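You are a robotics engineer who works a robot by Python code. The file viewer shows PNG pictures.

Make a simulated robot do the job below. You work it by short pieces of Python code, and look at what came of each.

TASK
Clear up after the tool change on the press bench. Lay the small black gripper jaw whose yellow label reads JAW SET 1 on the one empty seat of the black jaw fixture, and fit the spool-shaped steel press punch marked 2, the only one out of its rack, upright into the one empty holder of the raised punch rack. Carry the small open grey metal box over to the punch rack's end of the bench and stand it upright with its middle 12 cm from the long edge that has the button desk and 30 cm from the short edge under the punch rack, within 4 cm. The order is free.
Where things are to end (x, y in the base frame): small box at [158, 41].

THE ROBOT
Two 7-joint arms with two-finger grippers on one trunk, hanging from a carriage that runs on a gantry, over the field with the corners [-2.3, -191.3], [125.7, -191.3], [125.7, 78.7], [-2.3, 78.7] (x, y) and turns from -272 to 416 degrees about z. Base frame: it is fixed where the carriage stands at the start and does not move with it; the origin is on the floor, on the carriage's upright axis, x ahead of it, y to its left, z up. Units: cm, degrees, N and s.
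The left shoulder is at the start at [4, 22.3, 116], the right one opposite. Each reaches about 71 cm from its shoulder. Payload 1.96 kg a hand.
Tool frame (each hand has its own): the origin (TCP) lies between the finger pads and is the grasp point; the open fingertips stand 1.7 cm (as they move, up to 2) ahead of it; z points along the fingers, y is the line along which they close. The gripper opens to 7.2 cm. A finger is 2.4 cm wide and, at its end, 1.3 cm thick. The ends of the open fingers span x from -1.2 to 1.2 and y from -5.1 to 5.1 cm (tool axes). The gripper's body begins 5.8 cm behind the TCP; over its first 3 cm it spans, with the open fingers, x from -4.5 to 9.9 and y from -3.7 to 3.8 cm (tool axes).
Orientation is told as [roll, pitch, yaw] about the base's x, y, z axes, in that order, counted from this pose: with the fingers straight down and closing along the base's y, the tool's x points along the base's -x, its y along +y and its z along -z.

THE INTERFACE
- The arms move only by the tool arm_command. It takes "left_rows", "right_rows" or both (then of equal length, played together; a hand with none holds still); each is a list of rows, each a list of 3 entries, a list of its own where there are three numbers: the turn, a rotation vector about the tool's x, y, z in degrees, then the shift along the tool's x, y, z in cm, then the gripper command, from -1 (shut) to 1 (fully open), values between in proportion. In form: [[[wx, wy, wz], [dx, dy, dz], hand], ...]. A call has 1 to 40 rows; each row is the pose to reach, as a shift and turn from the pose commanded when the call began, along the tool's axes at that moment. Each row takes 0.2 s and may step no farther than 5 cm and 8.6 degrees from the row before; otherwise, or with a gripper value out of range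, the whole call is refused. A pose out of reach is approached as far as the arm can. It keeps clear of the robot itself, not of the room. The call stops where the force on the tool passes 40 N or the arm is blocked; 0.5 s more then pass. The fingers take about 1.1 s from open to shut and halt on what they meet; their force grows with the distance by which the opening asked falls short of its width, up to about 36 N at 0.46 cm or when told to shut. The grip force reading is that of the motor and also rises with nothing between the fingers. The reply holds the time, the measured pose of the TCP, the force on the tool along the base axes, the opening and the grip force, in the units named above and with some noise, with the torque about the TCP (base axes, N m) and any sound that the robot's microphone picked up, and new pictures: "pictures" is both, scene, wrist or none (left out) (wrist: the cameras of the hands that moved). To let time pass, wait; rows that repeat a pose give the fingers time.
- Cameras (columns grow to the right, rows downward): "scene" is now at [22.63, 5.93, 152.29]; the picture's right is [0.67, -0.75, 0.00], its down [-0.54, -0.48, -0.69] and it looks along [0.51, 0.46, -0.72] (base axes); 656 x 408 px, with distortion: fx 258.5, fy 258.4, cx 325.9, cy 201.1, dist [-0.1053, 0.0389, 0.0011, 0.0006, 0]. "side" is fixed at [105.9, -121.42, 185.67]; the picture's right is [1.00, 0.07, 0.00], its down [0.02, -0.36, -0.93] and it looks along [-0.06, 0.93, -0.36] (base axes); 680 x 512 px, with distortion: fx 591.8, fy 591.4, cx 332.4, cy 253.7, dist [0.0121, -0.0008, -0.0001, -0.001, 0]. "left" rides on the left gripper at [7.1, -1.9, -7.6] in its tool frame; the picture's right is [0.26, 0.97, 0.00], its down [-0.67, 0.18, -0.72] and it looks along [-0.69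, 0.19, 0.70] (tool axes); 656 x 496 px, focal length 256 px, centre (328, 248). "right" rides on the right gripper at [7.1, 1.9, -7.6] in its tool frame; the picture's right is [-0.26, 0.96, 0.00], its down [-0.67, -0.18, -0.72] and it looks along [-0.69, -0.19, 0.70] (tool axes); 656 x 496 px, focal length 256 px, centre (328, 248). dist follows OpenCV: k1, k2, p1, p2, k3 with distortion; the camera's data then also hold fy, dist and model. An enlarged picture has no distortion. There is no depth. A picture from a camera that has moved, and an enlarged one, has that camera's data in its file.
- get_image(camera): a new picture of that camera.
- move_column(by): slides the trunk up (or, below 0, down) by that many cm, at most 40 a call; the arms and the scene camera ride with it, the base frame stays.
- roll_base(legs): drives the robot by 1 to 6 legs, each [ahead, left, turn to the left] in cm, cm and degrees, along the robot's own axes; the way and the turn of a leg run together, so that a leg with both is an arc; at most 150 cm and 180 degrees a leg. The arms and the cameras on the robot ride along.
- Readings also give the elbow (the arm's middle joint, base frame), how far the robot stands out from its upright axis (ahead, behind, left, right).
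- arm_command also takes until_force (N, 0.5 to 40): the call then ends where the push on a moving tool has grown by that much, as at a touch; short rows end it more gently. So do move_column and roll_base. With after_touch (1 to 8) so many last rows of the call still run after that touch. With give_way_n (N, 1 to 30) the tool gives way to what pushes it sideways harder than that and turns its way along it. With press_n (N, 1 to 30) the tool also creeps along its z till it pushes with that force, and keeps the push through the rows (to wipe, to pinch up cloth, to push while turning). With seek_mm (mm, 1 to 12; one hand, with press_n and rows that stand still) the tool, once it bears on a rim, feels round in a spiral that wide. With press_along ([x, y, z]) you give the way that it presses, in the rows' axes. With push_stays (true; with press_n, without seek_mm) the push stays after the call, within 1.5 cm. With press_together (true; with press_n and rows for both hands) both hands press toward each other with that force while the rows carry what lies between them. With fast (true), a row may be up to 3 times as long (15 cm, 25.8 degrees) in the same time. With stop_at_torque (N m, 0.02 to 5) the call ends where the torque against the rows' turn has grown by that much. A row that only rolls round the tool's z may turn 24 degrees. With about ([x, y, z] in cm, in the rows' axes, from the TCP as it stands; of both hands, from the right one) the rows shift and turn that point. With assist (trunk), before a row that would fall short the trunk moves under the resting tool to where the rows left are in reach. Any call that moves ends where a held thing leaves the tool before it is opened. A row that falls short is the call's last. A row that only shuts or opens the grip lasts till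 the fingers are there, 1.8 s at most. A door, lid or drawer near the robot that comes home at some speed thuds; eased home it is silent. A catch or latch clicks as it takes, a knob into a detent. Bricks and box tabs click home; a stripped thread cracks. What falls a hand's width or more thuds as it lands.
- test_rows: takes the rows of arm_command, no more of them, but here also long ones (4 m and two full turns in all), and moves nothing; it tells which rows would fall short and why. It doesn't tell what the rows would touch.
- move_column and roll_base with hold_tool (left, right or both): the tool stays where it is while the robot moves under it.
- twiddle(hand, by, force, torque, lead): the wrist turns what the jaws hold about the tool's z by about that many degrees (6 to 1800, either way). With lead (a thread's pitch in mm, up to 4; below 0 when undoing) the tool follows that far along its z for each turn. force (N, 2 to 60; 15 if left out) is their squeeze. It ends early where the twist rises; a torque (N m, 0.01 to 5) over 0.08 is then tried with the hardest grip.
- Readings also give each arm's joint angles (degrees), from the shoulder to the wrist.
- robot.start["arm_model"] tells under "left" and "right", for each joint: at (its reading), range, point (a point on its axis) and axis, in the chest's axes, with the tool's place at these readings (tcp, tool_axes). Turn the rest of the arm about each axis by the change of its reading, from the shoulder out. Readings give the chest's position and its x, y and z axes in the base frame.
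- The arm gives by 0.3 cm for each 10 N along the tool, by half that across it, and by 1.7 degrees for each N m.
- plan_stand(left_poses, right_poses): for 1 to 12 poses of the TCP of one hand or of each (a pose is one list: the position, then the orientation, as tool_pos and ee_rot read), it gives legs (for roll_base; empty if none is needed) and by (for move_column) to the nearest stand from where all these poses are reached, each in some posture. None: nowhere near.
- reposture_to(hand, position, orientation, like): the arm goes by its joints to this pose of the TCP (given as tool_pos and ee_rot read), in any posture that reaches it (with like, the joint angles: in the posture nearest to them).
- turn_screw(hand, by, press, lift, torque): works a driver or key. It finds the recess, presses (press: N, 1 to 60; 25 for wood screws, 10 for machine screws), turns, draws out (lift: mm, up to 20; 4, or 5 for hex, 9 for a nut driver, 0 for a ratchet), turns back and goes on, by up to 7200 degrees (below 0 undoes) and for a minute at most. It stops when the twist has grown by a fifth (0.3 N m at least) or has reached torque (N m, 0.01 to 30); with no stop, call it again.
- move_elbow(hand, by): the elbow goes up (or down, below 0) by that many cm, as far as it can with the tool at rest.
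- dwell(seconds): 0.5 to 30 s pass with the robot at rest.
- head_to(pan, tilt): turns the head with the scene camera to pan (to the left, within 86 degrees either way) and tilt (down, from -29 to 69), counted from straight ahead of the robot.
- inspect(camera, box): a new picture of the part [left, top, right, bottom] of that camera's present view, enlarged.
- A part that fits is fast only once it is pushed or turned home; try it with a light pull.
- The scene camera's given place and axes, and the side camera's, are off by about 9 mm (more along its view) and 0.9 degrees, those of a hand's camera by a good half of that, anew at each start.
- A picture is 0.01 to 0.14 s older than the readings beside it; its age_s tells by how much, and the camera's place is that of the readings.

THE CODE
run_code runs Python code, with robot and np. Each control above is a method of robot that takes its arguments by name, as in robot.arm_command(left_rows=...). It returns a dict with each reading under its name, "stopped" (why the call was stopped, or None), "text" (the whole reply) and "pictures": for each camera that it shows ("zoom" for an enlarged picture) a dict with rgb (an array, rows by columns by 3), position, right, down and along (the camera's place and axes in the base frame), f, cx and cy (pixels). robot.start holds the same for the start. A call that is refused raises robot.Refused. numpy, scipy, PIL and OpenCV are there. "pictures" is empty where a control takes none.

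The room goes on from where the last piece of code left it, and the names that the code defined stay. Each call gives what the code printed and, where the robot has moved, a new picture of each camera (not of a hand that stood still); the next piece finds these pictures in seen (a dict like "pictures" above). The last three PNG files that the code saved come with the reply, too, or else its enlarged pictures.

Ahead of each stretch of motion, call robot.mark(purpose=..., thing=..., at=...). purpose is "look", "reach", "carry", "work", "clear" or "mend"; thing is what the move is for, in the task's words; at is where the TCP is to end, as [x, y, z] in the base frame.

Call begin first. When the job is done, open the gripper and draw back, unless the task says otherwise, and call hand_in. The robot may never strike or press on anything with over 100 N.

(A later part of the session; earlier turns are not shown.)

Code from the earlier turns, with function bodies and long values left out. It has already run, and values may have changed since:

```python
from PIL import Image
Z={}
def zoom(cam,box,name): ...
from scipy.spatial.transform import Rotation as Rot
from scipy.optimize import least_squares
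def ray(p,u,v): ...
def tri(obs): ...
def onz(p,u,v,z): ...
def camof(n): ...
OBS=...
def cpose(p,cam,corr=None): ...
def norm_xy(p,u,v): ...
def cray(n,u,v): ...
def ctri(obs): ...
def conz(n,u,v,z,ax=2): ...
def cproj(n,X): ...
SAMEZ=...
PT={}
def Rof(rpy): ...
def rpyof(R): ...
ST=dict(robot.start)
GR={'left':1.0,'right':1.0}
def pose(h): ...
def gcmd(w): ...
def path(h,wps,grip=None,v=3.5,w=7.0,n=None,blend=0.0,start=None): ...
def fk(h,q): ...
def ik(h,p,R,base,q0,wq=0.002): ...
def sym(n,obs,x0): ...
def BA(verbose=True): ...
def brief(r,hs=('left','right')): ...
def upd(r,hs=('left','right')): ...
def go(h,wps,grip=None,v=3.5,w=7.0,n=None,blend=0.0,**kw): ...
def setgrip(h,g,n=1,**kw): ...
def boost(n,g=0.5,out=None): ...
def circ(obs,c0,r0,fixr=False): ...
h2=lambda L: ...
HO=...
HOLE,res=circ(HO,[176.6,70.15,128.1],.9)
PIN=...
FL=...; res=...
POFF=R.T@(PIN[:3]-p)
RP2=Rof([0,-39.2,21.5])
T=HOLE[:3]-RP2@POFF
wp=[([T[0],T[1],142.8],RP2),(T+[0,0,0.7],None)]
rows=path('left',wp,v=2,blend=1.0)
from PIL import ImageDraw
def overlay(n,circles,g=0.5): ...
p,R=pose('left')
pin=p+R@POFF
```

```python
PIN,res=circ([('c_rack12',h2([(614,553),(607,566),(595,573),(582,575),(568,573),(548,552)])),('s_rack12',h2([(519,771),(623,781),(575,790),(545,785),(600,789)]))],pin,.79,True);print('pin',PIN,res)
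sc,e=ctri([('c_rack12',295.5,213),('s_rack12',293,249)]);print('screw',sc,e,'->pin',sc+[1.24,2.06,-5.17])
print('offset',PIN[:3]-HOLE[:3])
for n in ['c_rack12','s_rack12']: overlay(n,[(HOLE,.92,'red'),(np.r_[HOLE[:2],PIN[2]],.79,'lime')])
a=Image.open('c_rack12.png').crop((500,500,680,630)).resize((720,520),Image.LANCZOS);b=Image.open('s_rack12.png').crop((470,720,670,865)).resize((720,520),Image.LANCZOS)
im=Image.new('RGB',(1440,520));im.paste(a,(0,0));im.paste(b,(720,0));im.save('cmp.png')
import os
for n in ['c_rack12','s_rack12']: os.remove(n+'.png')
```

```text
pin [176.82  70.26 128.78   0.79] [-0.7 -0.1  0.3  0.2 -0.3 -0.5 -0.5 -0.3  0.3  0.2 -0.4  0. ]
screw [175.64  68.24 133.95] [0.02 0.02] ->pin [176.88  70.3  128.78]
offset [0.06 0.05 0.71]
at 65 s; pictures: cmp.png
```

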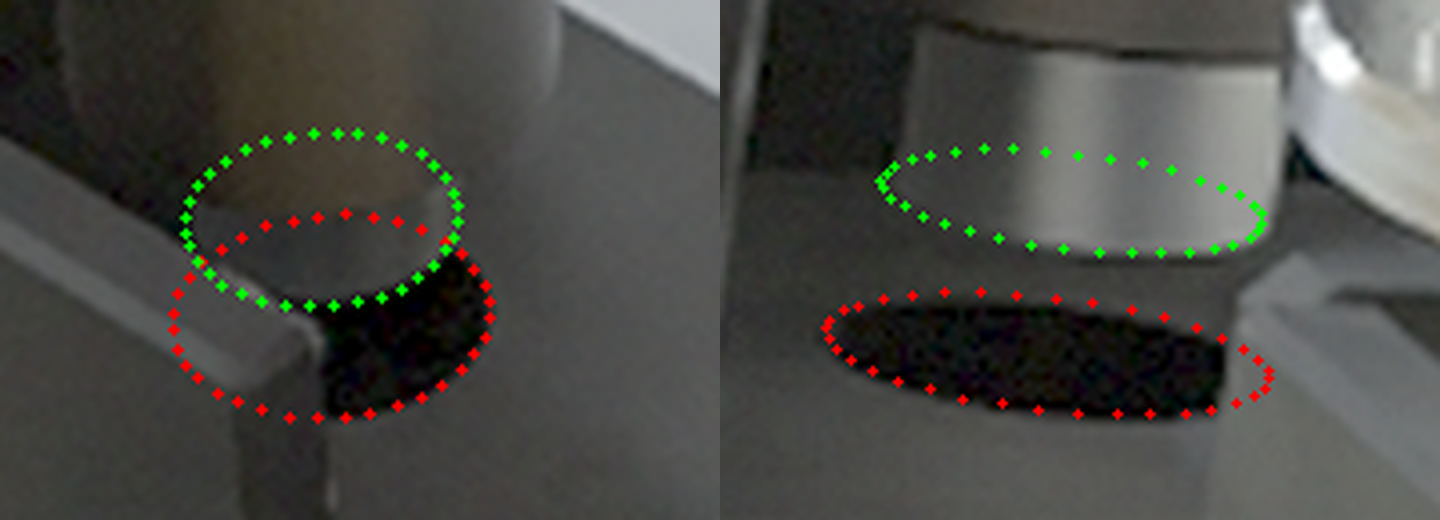

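```python
p,R=pose('left');p_h=p.copy()
def relrows(ds,R,g): return [[[0,0,0],(R.T@np.array(d)).round(4).tolist(),g] for d in ds]
ds=[[-0.05*min(1,k/2),-0.04*min(1,k/2),-0.16*k] for k in range(1,15)]
robot.mark(purpose='carry',thing='press punch 2',at=[177.0,70.3,136.5])
r=upd(robot.arm_command(left_rows=relrows(ds,R,GR['left']),until_force=7,pictures='wrist'),('left',))
print(pose('left')[0]-p_h)
zoom('scene',[262,115,352,195],'c_rack13');zoom('side',[560,180,620,230],'s_rack13');zoom('left',[180,0,510,280],'l_punch13')
for n in ['c_rack13','s_rack13']: overlay(n,[(HOLE,.92,'red')])
```

```text
stopped: stopped in row 14 (left hand): the force on the tool changed by as much as was asked; the commanded pose now lies on the row's line, as far along as the tool got; time_s: 68.4; left_tool_pos: [176.98, 70.32, 136.5]; left_ee_rot: [0.1, -39.4, 21.3]; left_ft_force: [-0.6, 0.4, -2.9]; left_moment: [0.07, -0.01, 0.0]; left_gripper_width: 4.09; left_grip_force: 32.5; left_joint angles: [151.6, 2.8, -35.6, 73.5, -22.5, -38.4, 15.3]; left_elbow: [142.89, 53.73, 151.64]; robot x, y, heading: [123.93, 29.11, -1.1]; chest position: [123.96, 29.11, 130.1]
  >> stopped in row 14 (left hand): the force on the tool changed by as much as was asked; the commanded pose now lies on the row's line, as far along as the tool got
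[-0.08 -0.06 -1.77]
c_rack13 {'position': array([146.72,  34.6 , 166.27]), 'right': array([ 0.65, -0.76,  0.  ]), 'down': array([-0.55, -0.47, -0.69]), 'along': array([ 0.52,  0.45, -0.72]), 'f': 1302.5, 'cx': 425.4, 'cy': 442.2, 'age_s': 0.047, 'rgb': (412, 656, 3)}
s_rack13 {'position': array([ 105.9 , -121.42,  185.67]), 'right': array([1.  , 0.07, 0.  ]), 'down': array([ 0.02, -0.36, -0.93]), 'along': array([-0.06,  0.93, -0.36]), 'f': 6077.3, 'cx': -2302.3, 'cy': 756.2, 'age_s': 0.109, 'rgb': (513, 680, 3)}
l_punch13 {'position': array([168.31,  64.75, 137.98]), 'right': array([-0.54,  0.82, -0.17]), 'down': array([-0.01,  0.19,  0.98]), 'along': array([ 0.84,  0.53, -0.1 ]), 'f': 452.7, 'cx': 297.9, 'cy': 439.3, 'age_s': 0.029, 'rgb': (496, 656, 3)}
at 68 s; pictures: scene, left, side, l_punch13.png, c_rack13.png, s_rack13.png
```

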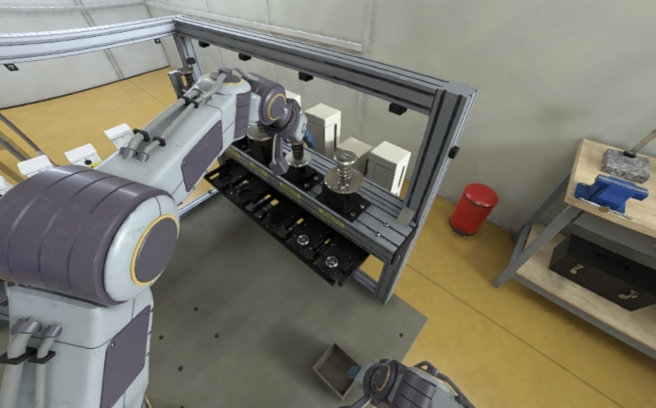

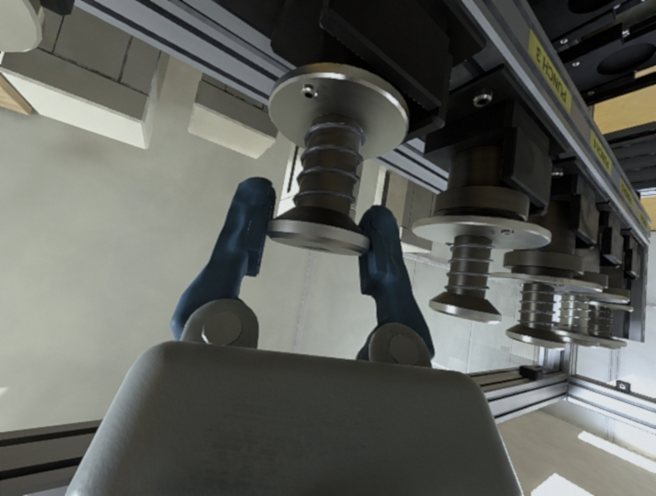

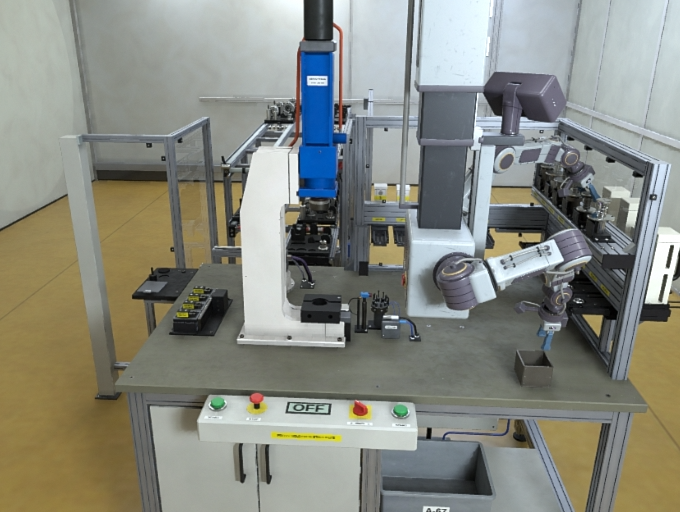

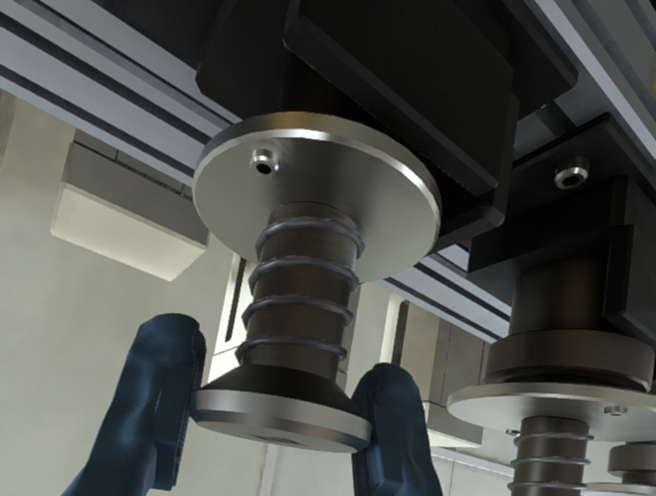

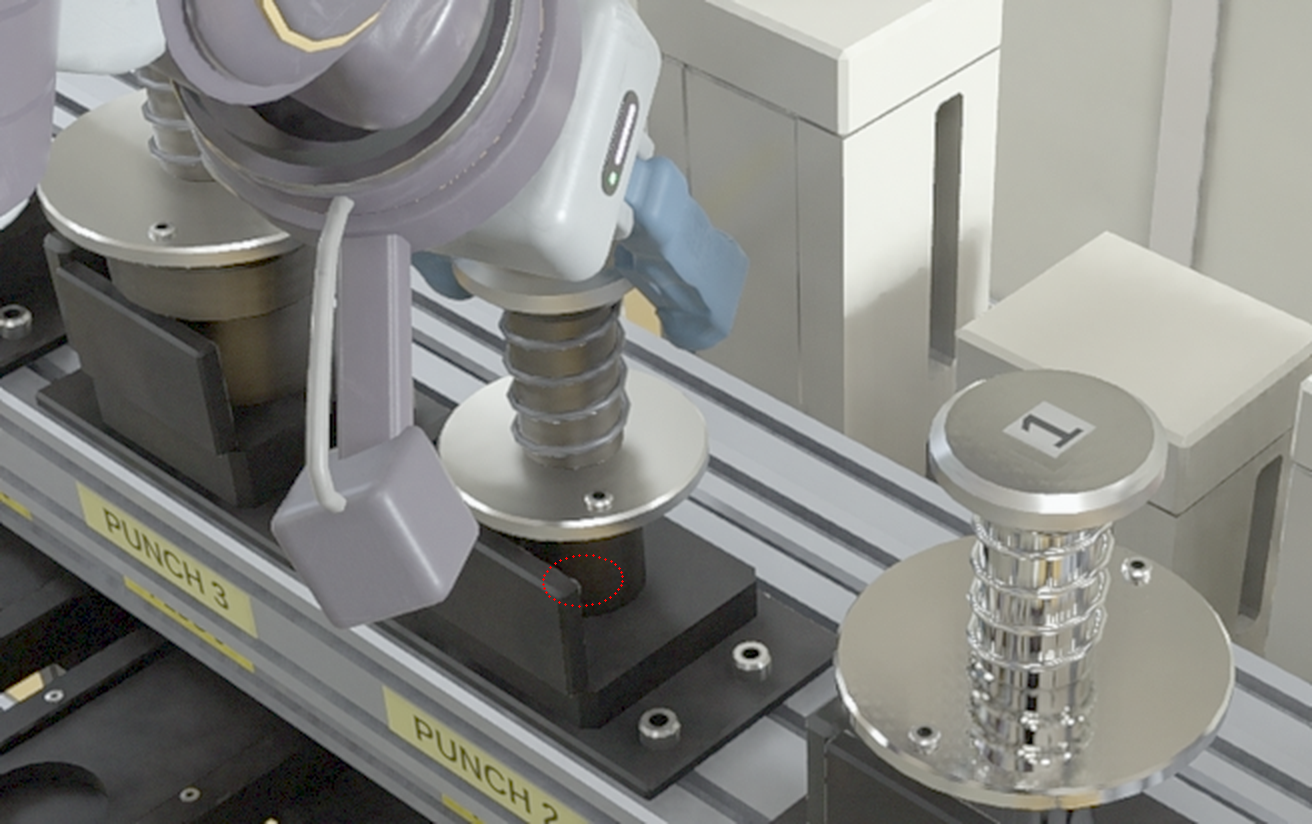

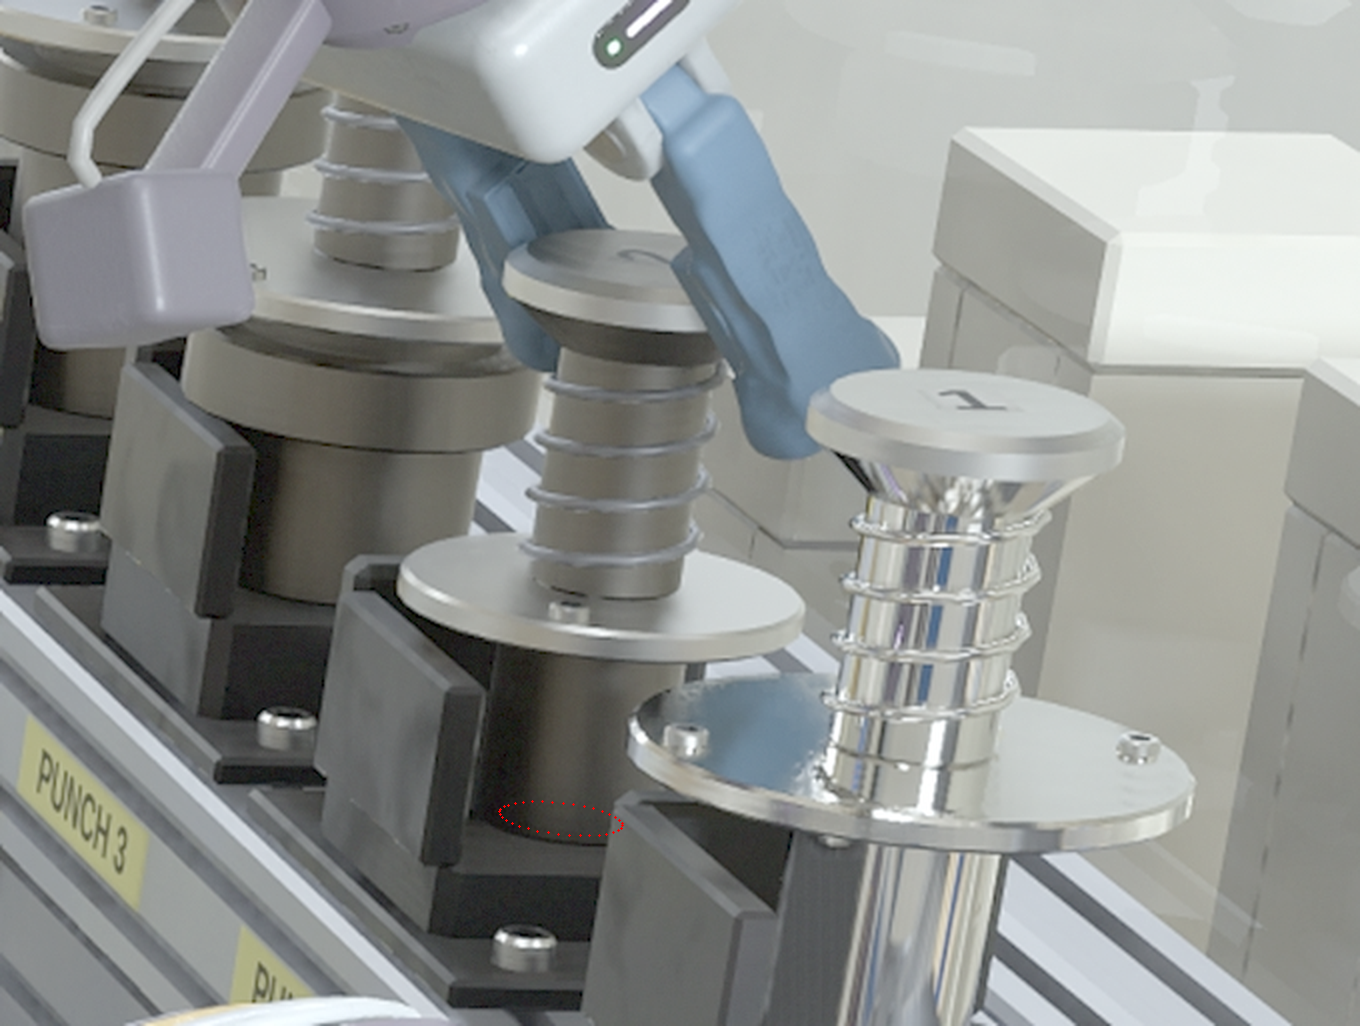

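```python
s0,_=ctri([('c_rack13',299,249),('s_rack13',284.5,303)]);print('screw before',s0)
p,R=pose('left')
robot.mark(purpose='work',thing='press punch 2',at=p.round(1).tolist())
r=upd(robot.arm_command(left_rows=[[[0,0,0],[0,0,0],GR['left']]]*6,press_n=14,press_along=(R.T@np.array([0,0,-1.])).round(4).tolist(),pictures='wrist'),('left',))
print(pose('left')[0]-p)
zoom('scene',[262,115,352,195],'c_rack14');zoom('side',[560,180,620,230],'s_rack14')
for n in ['c_rack14','s_rack14']: overlay(n,[(HOLE,1.39,'red')])
```

```text
screw before [175.59  68.13 132.2 ]
stopped: None; time_s: 70.0; left_tool_pos: [176.96, 70.3, 136.5]; left_ee_rot: [0.3, -39.5, 21.2]; left_ft_force: [1.1, 1.0, 9.9]; left_mean force: [0.05, -0.18, 5.9]; left_moment: [0.11, 0.1, 0.01]; left_gripper_width: 4.09; left_grip_force: 33.0; left_joint angles: [151.8, 2.4, -35.7, 74.3, -22.4, -37.8, 15.1]; left_elbow: [142.64, 53.74, 151.87]; robot x, y, heading: [123.93, 29.12, -1.1]; chest position: [124.18, 29.11, 130.06]
[-0.02 -0.02  0.  ]
c_rack14 {'position': array([146.77,  34.64, 166.31]), 'right': array([ 0.65, -0.76,  0.  ]), 'down': array([-0.55, -0.47, -0.69]), 'along': array([ 0.52,  0.45, -0.72]), 'f': 1302.5, 'cx': 425.4, 'cy': 442.2, 'age_s': 0.032, 'rgb': (412, 656, 3)}
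s_rack14 {'position': array([ 105.9 , -121.42,  185.67]), 'right': array([1.  , 0.07, 0.  ]), 'down': array([ 0.02, -0.36, -0.93]), 'along': array([-0.06,  0.93, -0.36]), 'f': 6077.3, 'cx': -2302.3, 'cy': 756.2, 'age_s': 0.127, 'rgb': (513, 680, 3)}
at 70 s; pictures: scene, side, c_rack14.png, s_rack14.png
```

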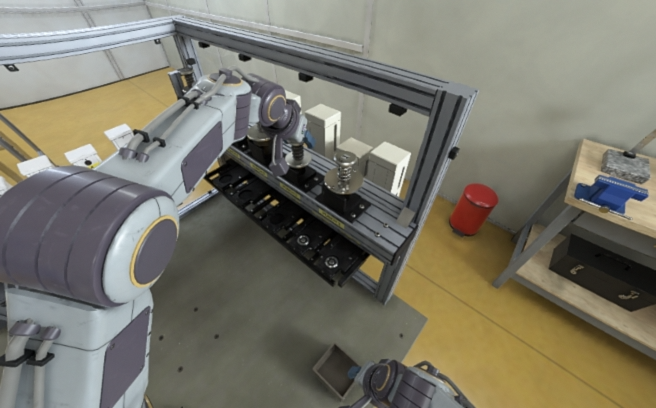

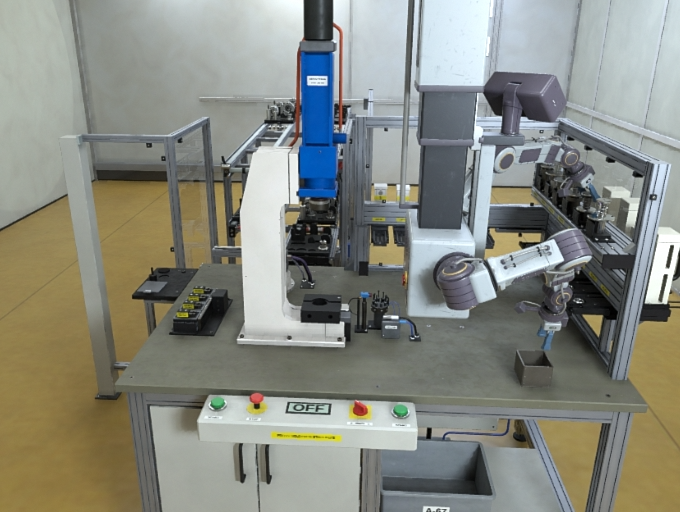

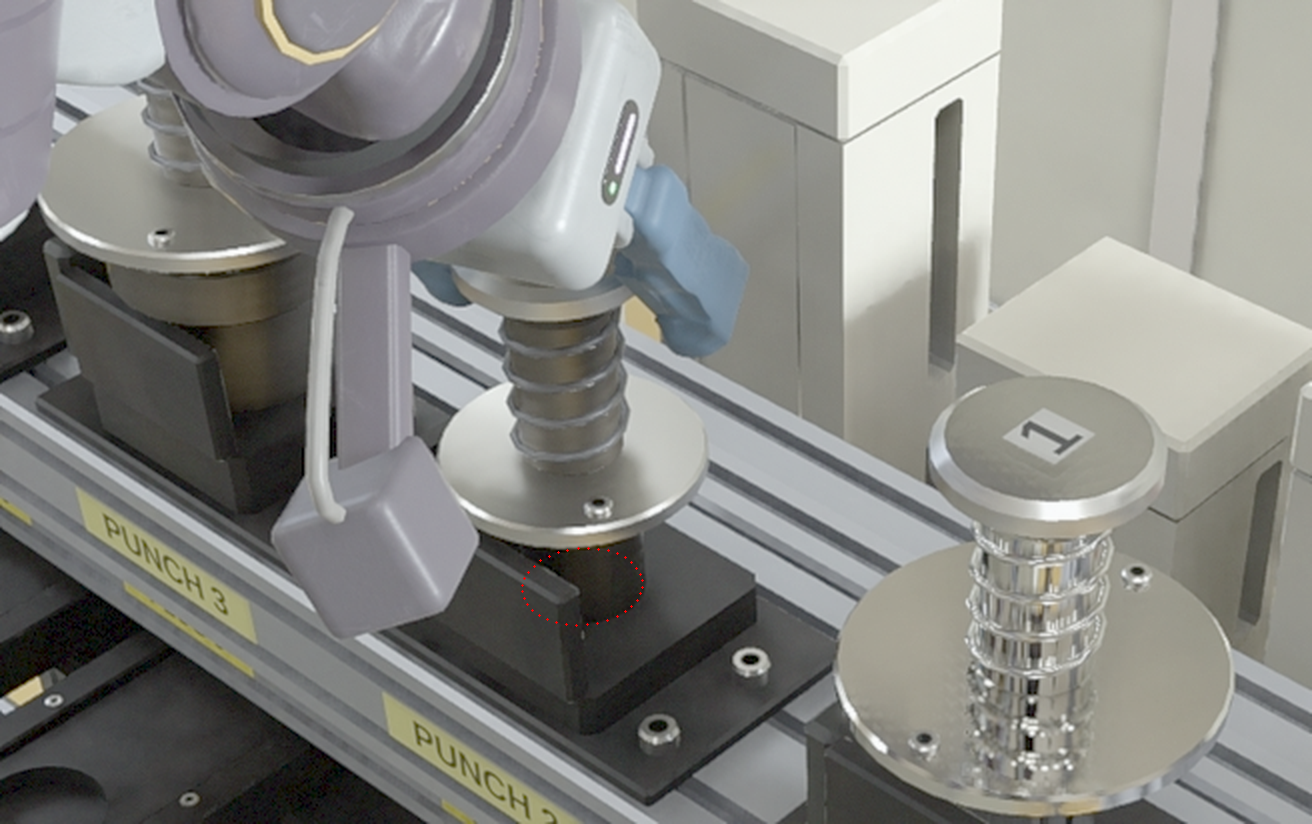

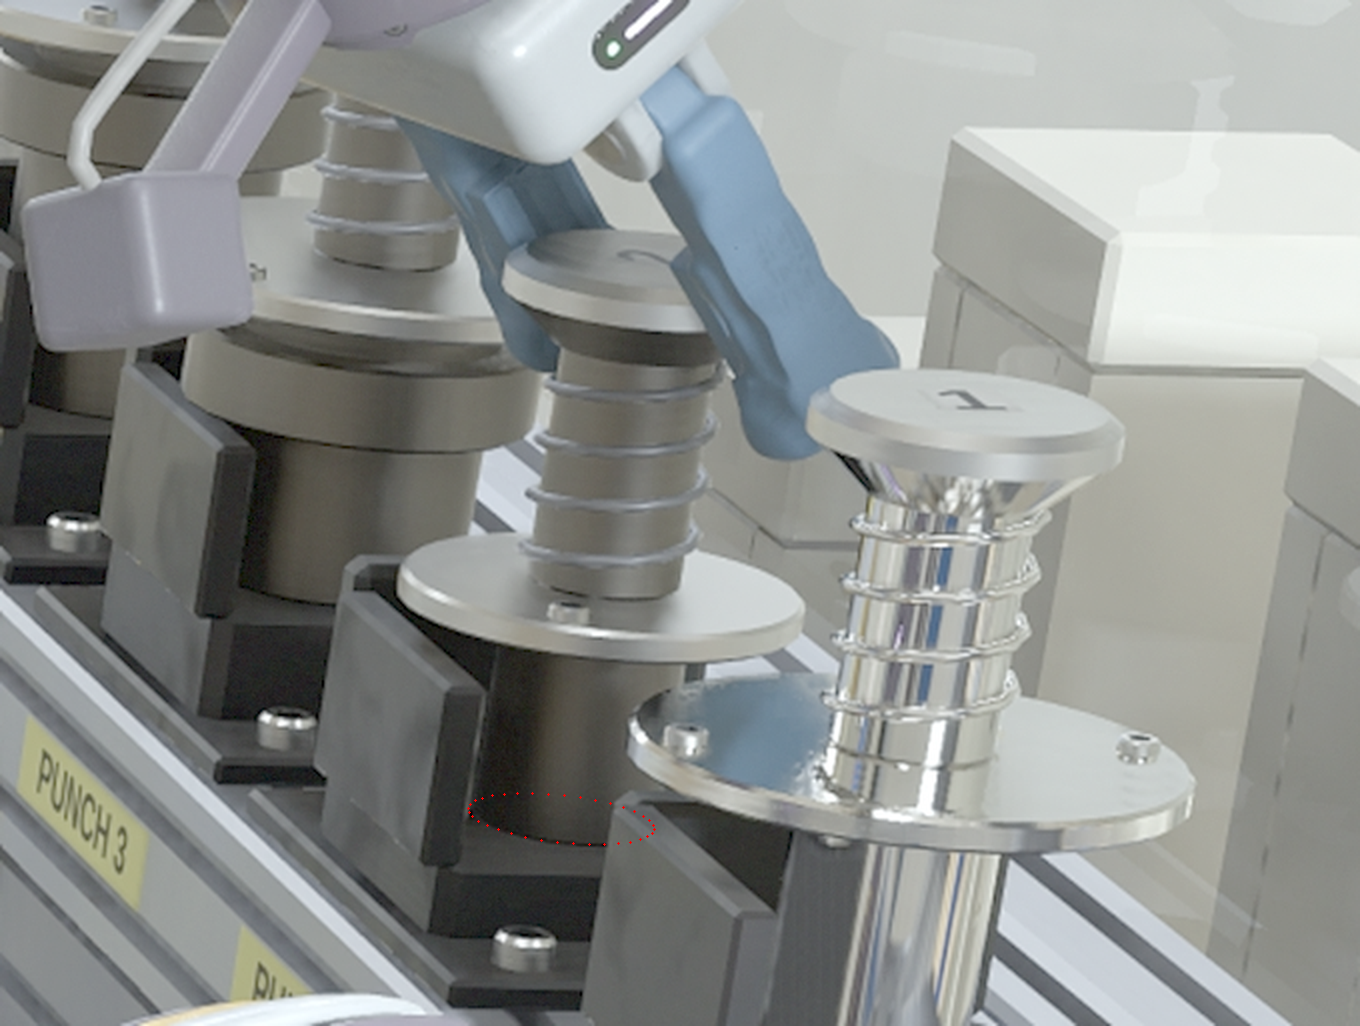

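```python
p,R=pose('left')
wp=[(p-6.5*R[:,2],None),([165,65,142],None)]
t=robot.test_rows(left_rows=path('left',wp,blend=1.5))['text'];print(t)
if t.startswith('every'):
    robot.mark(purpose='clear',thing='press punch 2',at=[165,65,142])
    setgrip('left',gcmd(6.5))
    r=go('left',wp,v=2.2,blend=1.5,pictures='wrist')
zoom('scene',[262,115,372,205],'c_rack15');zoom('side',[550,165,630,235],'s_rack15');zoom('side',[490,330,660,425],'s_box15')
```

```text
every row is in reach
stopped: None; time_s: 71.6; left_tool_pos: [176.95, 70.31, 136.51]; left_ee_rot: [0.3, -39.6, 21.2]; left_ft_force: [0.2, -0.3, -0.8]; left_mean force: [0.06, 0.04, -0.86]; left_moment: [-0.02, 0.0, 0.02]; left_gripper_width: 6.47; left_grip_force: 0.2; left_joint angles: [151.9, 2.4, -35.7, 74.3, -22.3, -37.9, 15.1]; left_elbow: [142.81, 53.64, 151.93]; robot x, y, heading: [123.93, 29.11, -1.1]; chest position: [123.91, 29.16, 130.05]
stopped: None; time_s: 74.2; left_tool_pos: [165.41, 64.92, 141.39]; left_ee_rot: [0.1, -39.3, 21.3]; left_ft_force: [0.2, -0.6, 0.1]; left_moment: [-0.02, -0.01, -0.01]; left_gripper_width: 6.47; left_grip_force: 0.1; left_joint angles: [169.6, -18.5, -50.6, 99.7, -42.6, -37.6, 20.8]; left_elbow: [134.7, 45.05, 154.76]; robot x, y, heading: [123.93, 29.11, -1.1]; chest position: [123.91, 29.17, 130.05]
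  >> left hand out of reach, approached as far as the arm can: row 11 (row 11: the arm would meet the robot's body; short by 0.3 cm and 0.0 degrees)
c_rack15 {'position': array([146.73,  34.6 , 166.28]), 'right': array([ 0.65, -0.76,  0.  ]), 'down': array([-0.55, -0.47, -0.69]), 'along': array([ 0.52,  0.45, -0.72]), 'f': 1160.1, 'cx': 369.0, 'cy': 393.9, 'age_s': 0.034, 'rgb': (412, 656, 3)}
s_rack15 {'position': array([ 105.9 , -121.42,  185.67]), 'right': array([1.  , 0.07, 0.  ]), 'down': array([ 0.02, -0.36, -0.93]), 'along': array([-0.06,  0.93, -0.36]), 'f': 4340.9, 'cx': -1547.3, 'cy': 650.2, 'age_s': 0.063, 'rgb': (513, 680, 3)}
s_box15 {'position': array([ 105.9 , -121.42,  185.67]), 'right': array([1.  , 0.07, 0.  ]), 'down': array([ 0.02, -0.36, -0.93]), 'along': array([-0.06,  0.93, -0.36]), 'f': 2375.3, 'cx': -632.1, 'cy': -240.0, 'age_s': 0.063, 'rgb': (513, 680, 3)}
at 74 s; pictures: scene, left, side, c_rack15.png, s_rack15.png, s_box15.png
```

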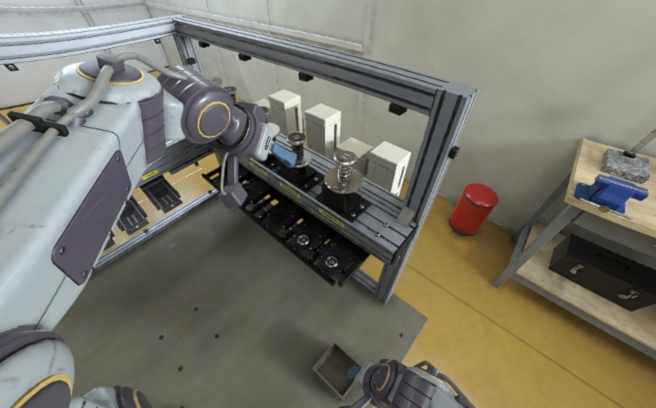

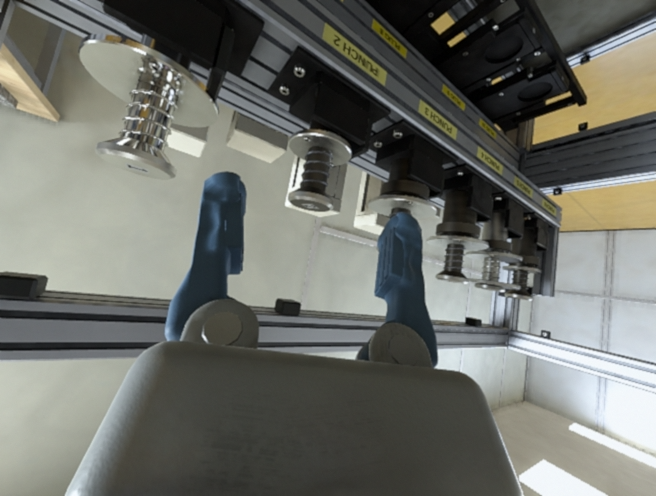

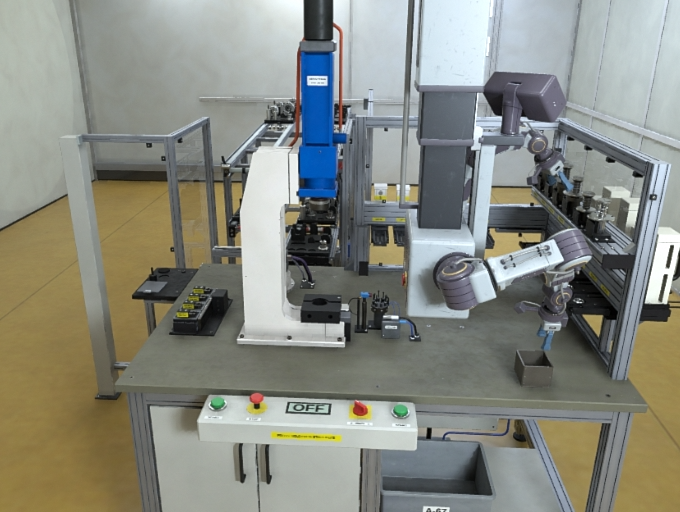

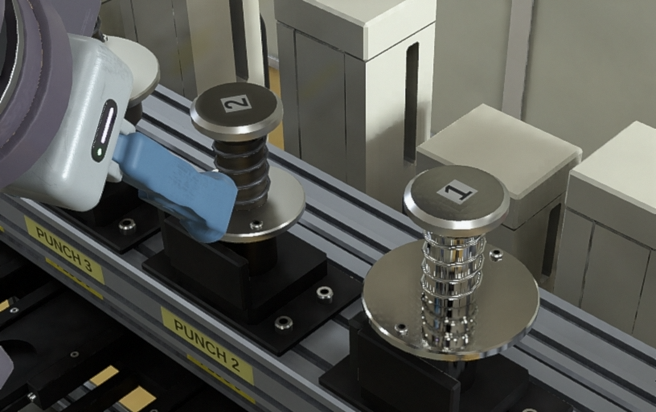

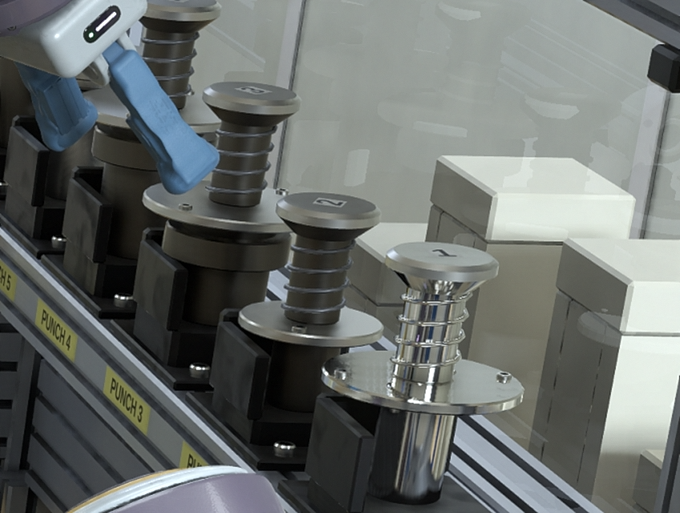

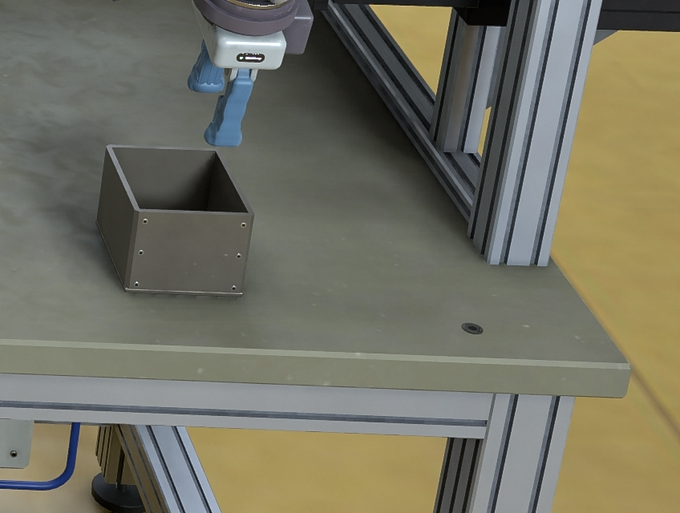

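```python
zt=PT['t3'][2]
cs=np.array([conz('s_box15',u,v,zt+7.1) for u,v in [(107,145),(217,150),(253,213),(135,210)]]);print('box middle',cs.mean(0))
cr=conz('s_box15',630,365,zt-0.2);print('corner',cr,'from short edge',cr[0]-cs.mean(0)[0],'from long edge',cs.mean(0)[1]-conz('s_box15',200,350,zt-0.2)[1])
print('punch top',ctri([('c_rack15',236,103),('s_rack15',329,202)]),'hole',HOLE)
zoom('side',[160,275,240,340],'s_seat15');zoom('side',[190,280,440,450],'s_desk15')
```

```text
box middle [157.62  40.82  92.43]
corner [187.7   29.24  85.13] from short edge 30.087432324580135 from long edge 11.875622377972945
punch top (array([176.72,  70.12, 137.39]), array([0.02, 0.02])) hole [176.76  70.21 128.07   0.92]
s_seat15 {'position': array([ 105.9 , -121.42,  185.67]), 'right': array([1.  , 0.07, 0.  ]), 'down': array([ 0.02, -0.36, -0.93]), 'along': array([-0.06,  0.93, -0.36]), 'f': 4674.8, 'cx': 1383.8, 'cy': -168.3, 'age_s': 0.063, 'rgb': (513, 680, 3)}
s_desk15 {'position': array([ 105.9 , -121.42,  185.67]), 'right': array([1.  , 0.07, 0.  ]), 'down': array([ 0.02, -0.36, -0.93]), 'along': array([-0.06,  0.93, -0.36]), 'f': 1611.0, 'cx': 387.1, 'cy': -46.4, 'age_s': 0.063, 'rgb': (513, 680, 3)}
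at 74 s; pictures: s_seat15.png, s_desk15.png
```

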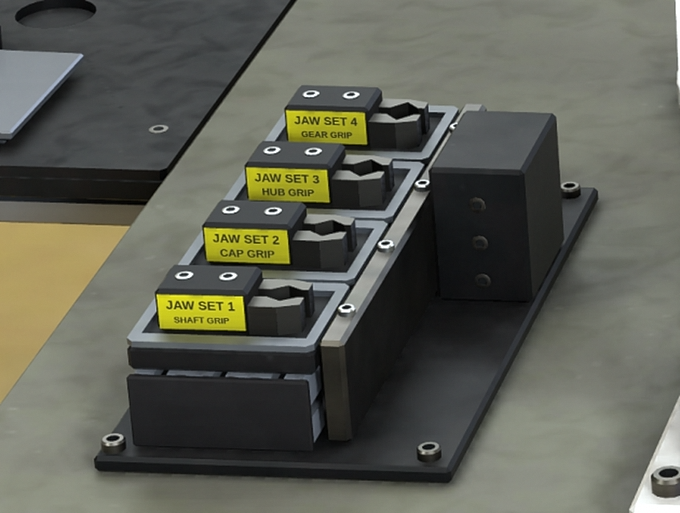

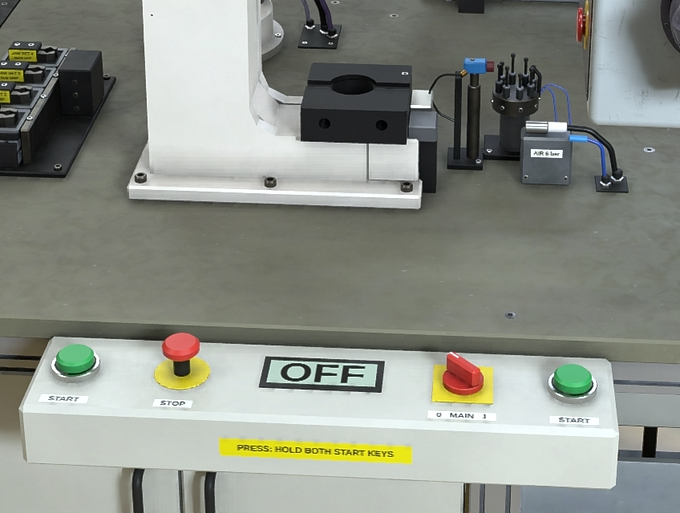

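Request:
hand_in()

```text
Handed in.
```

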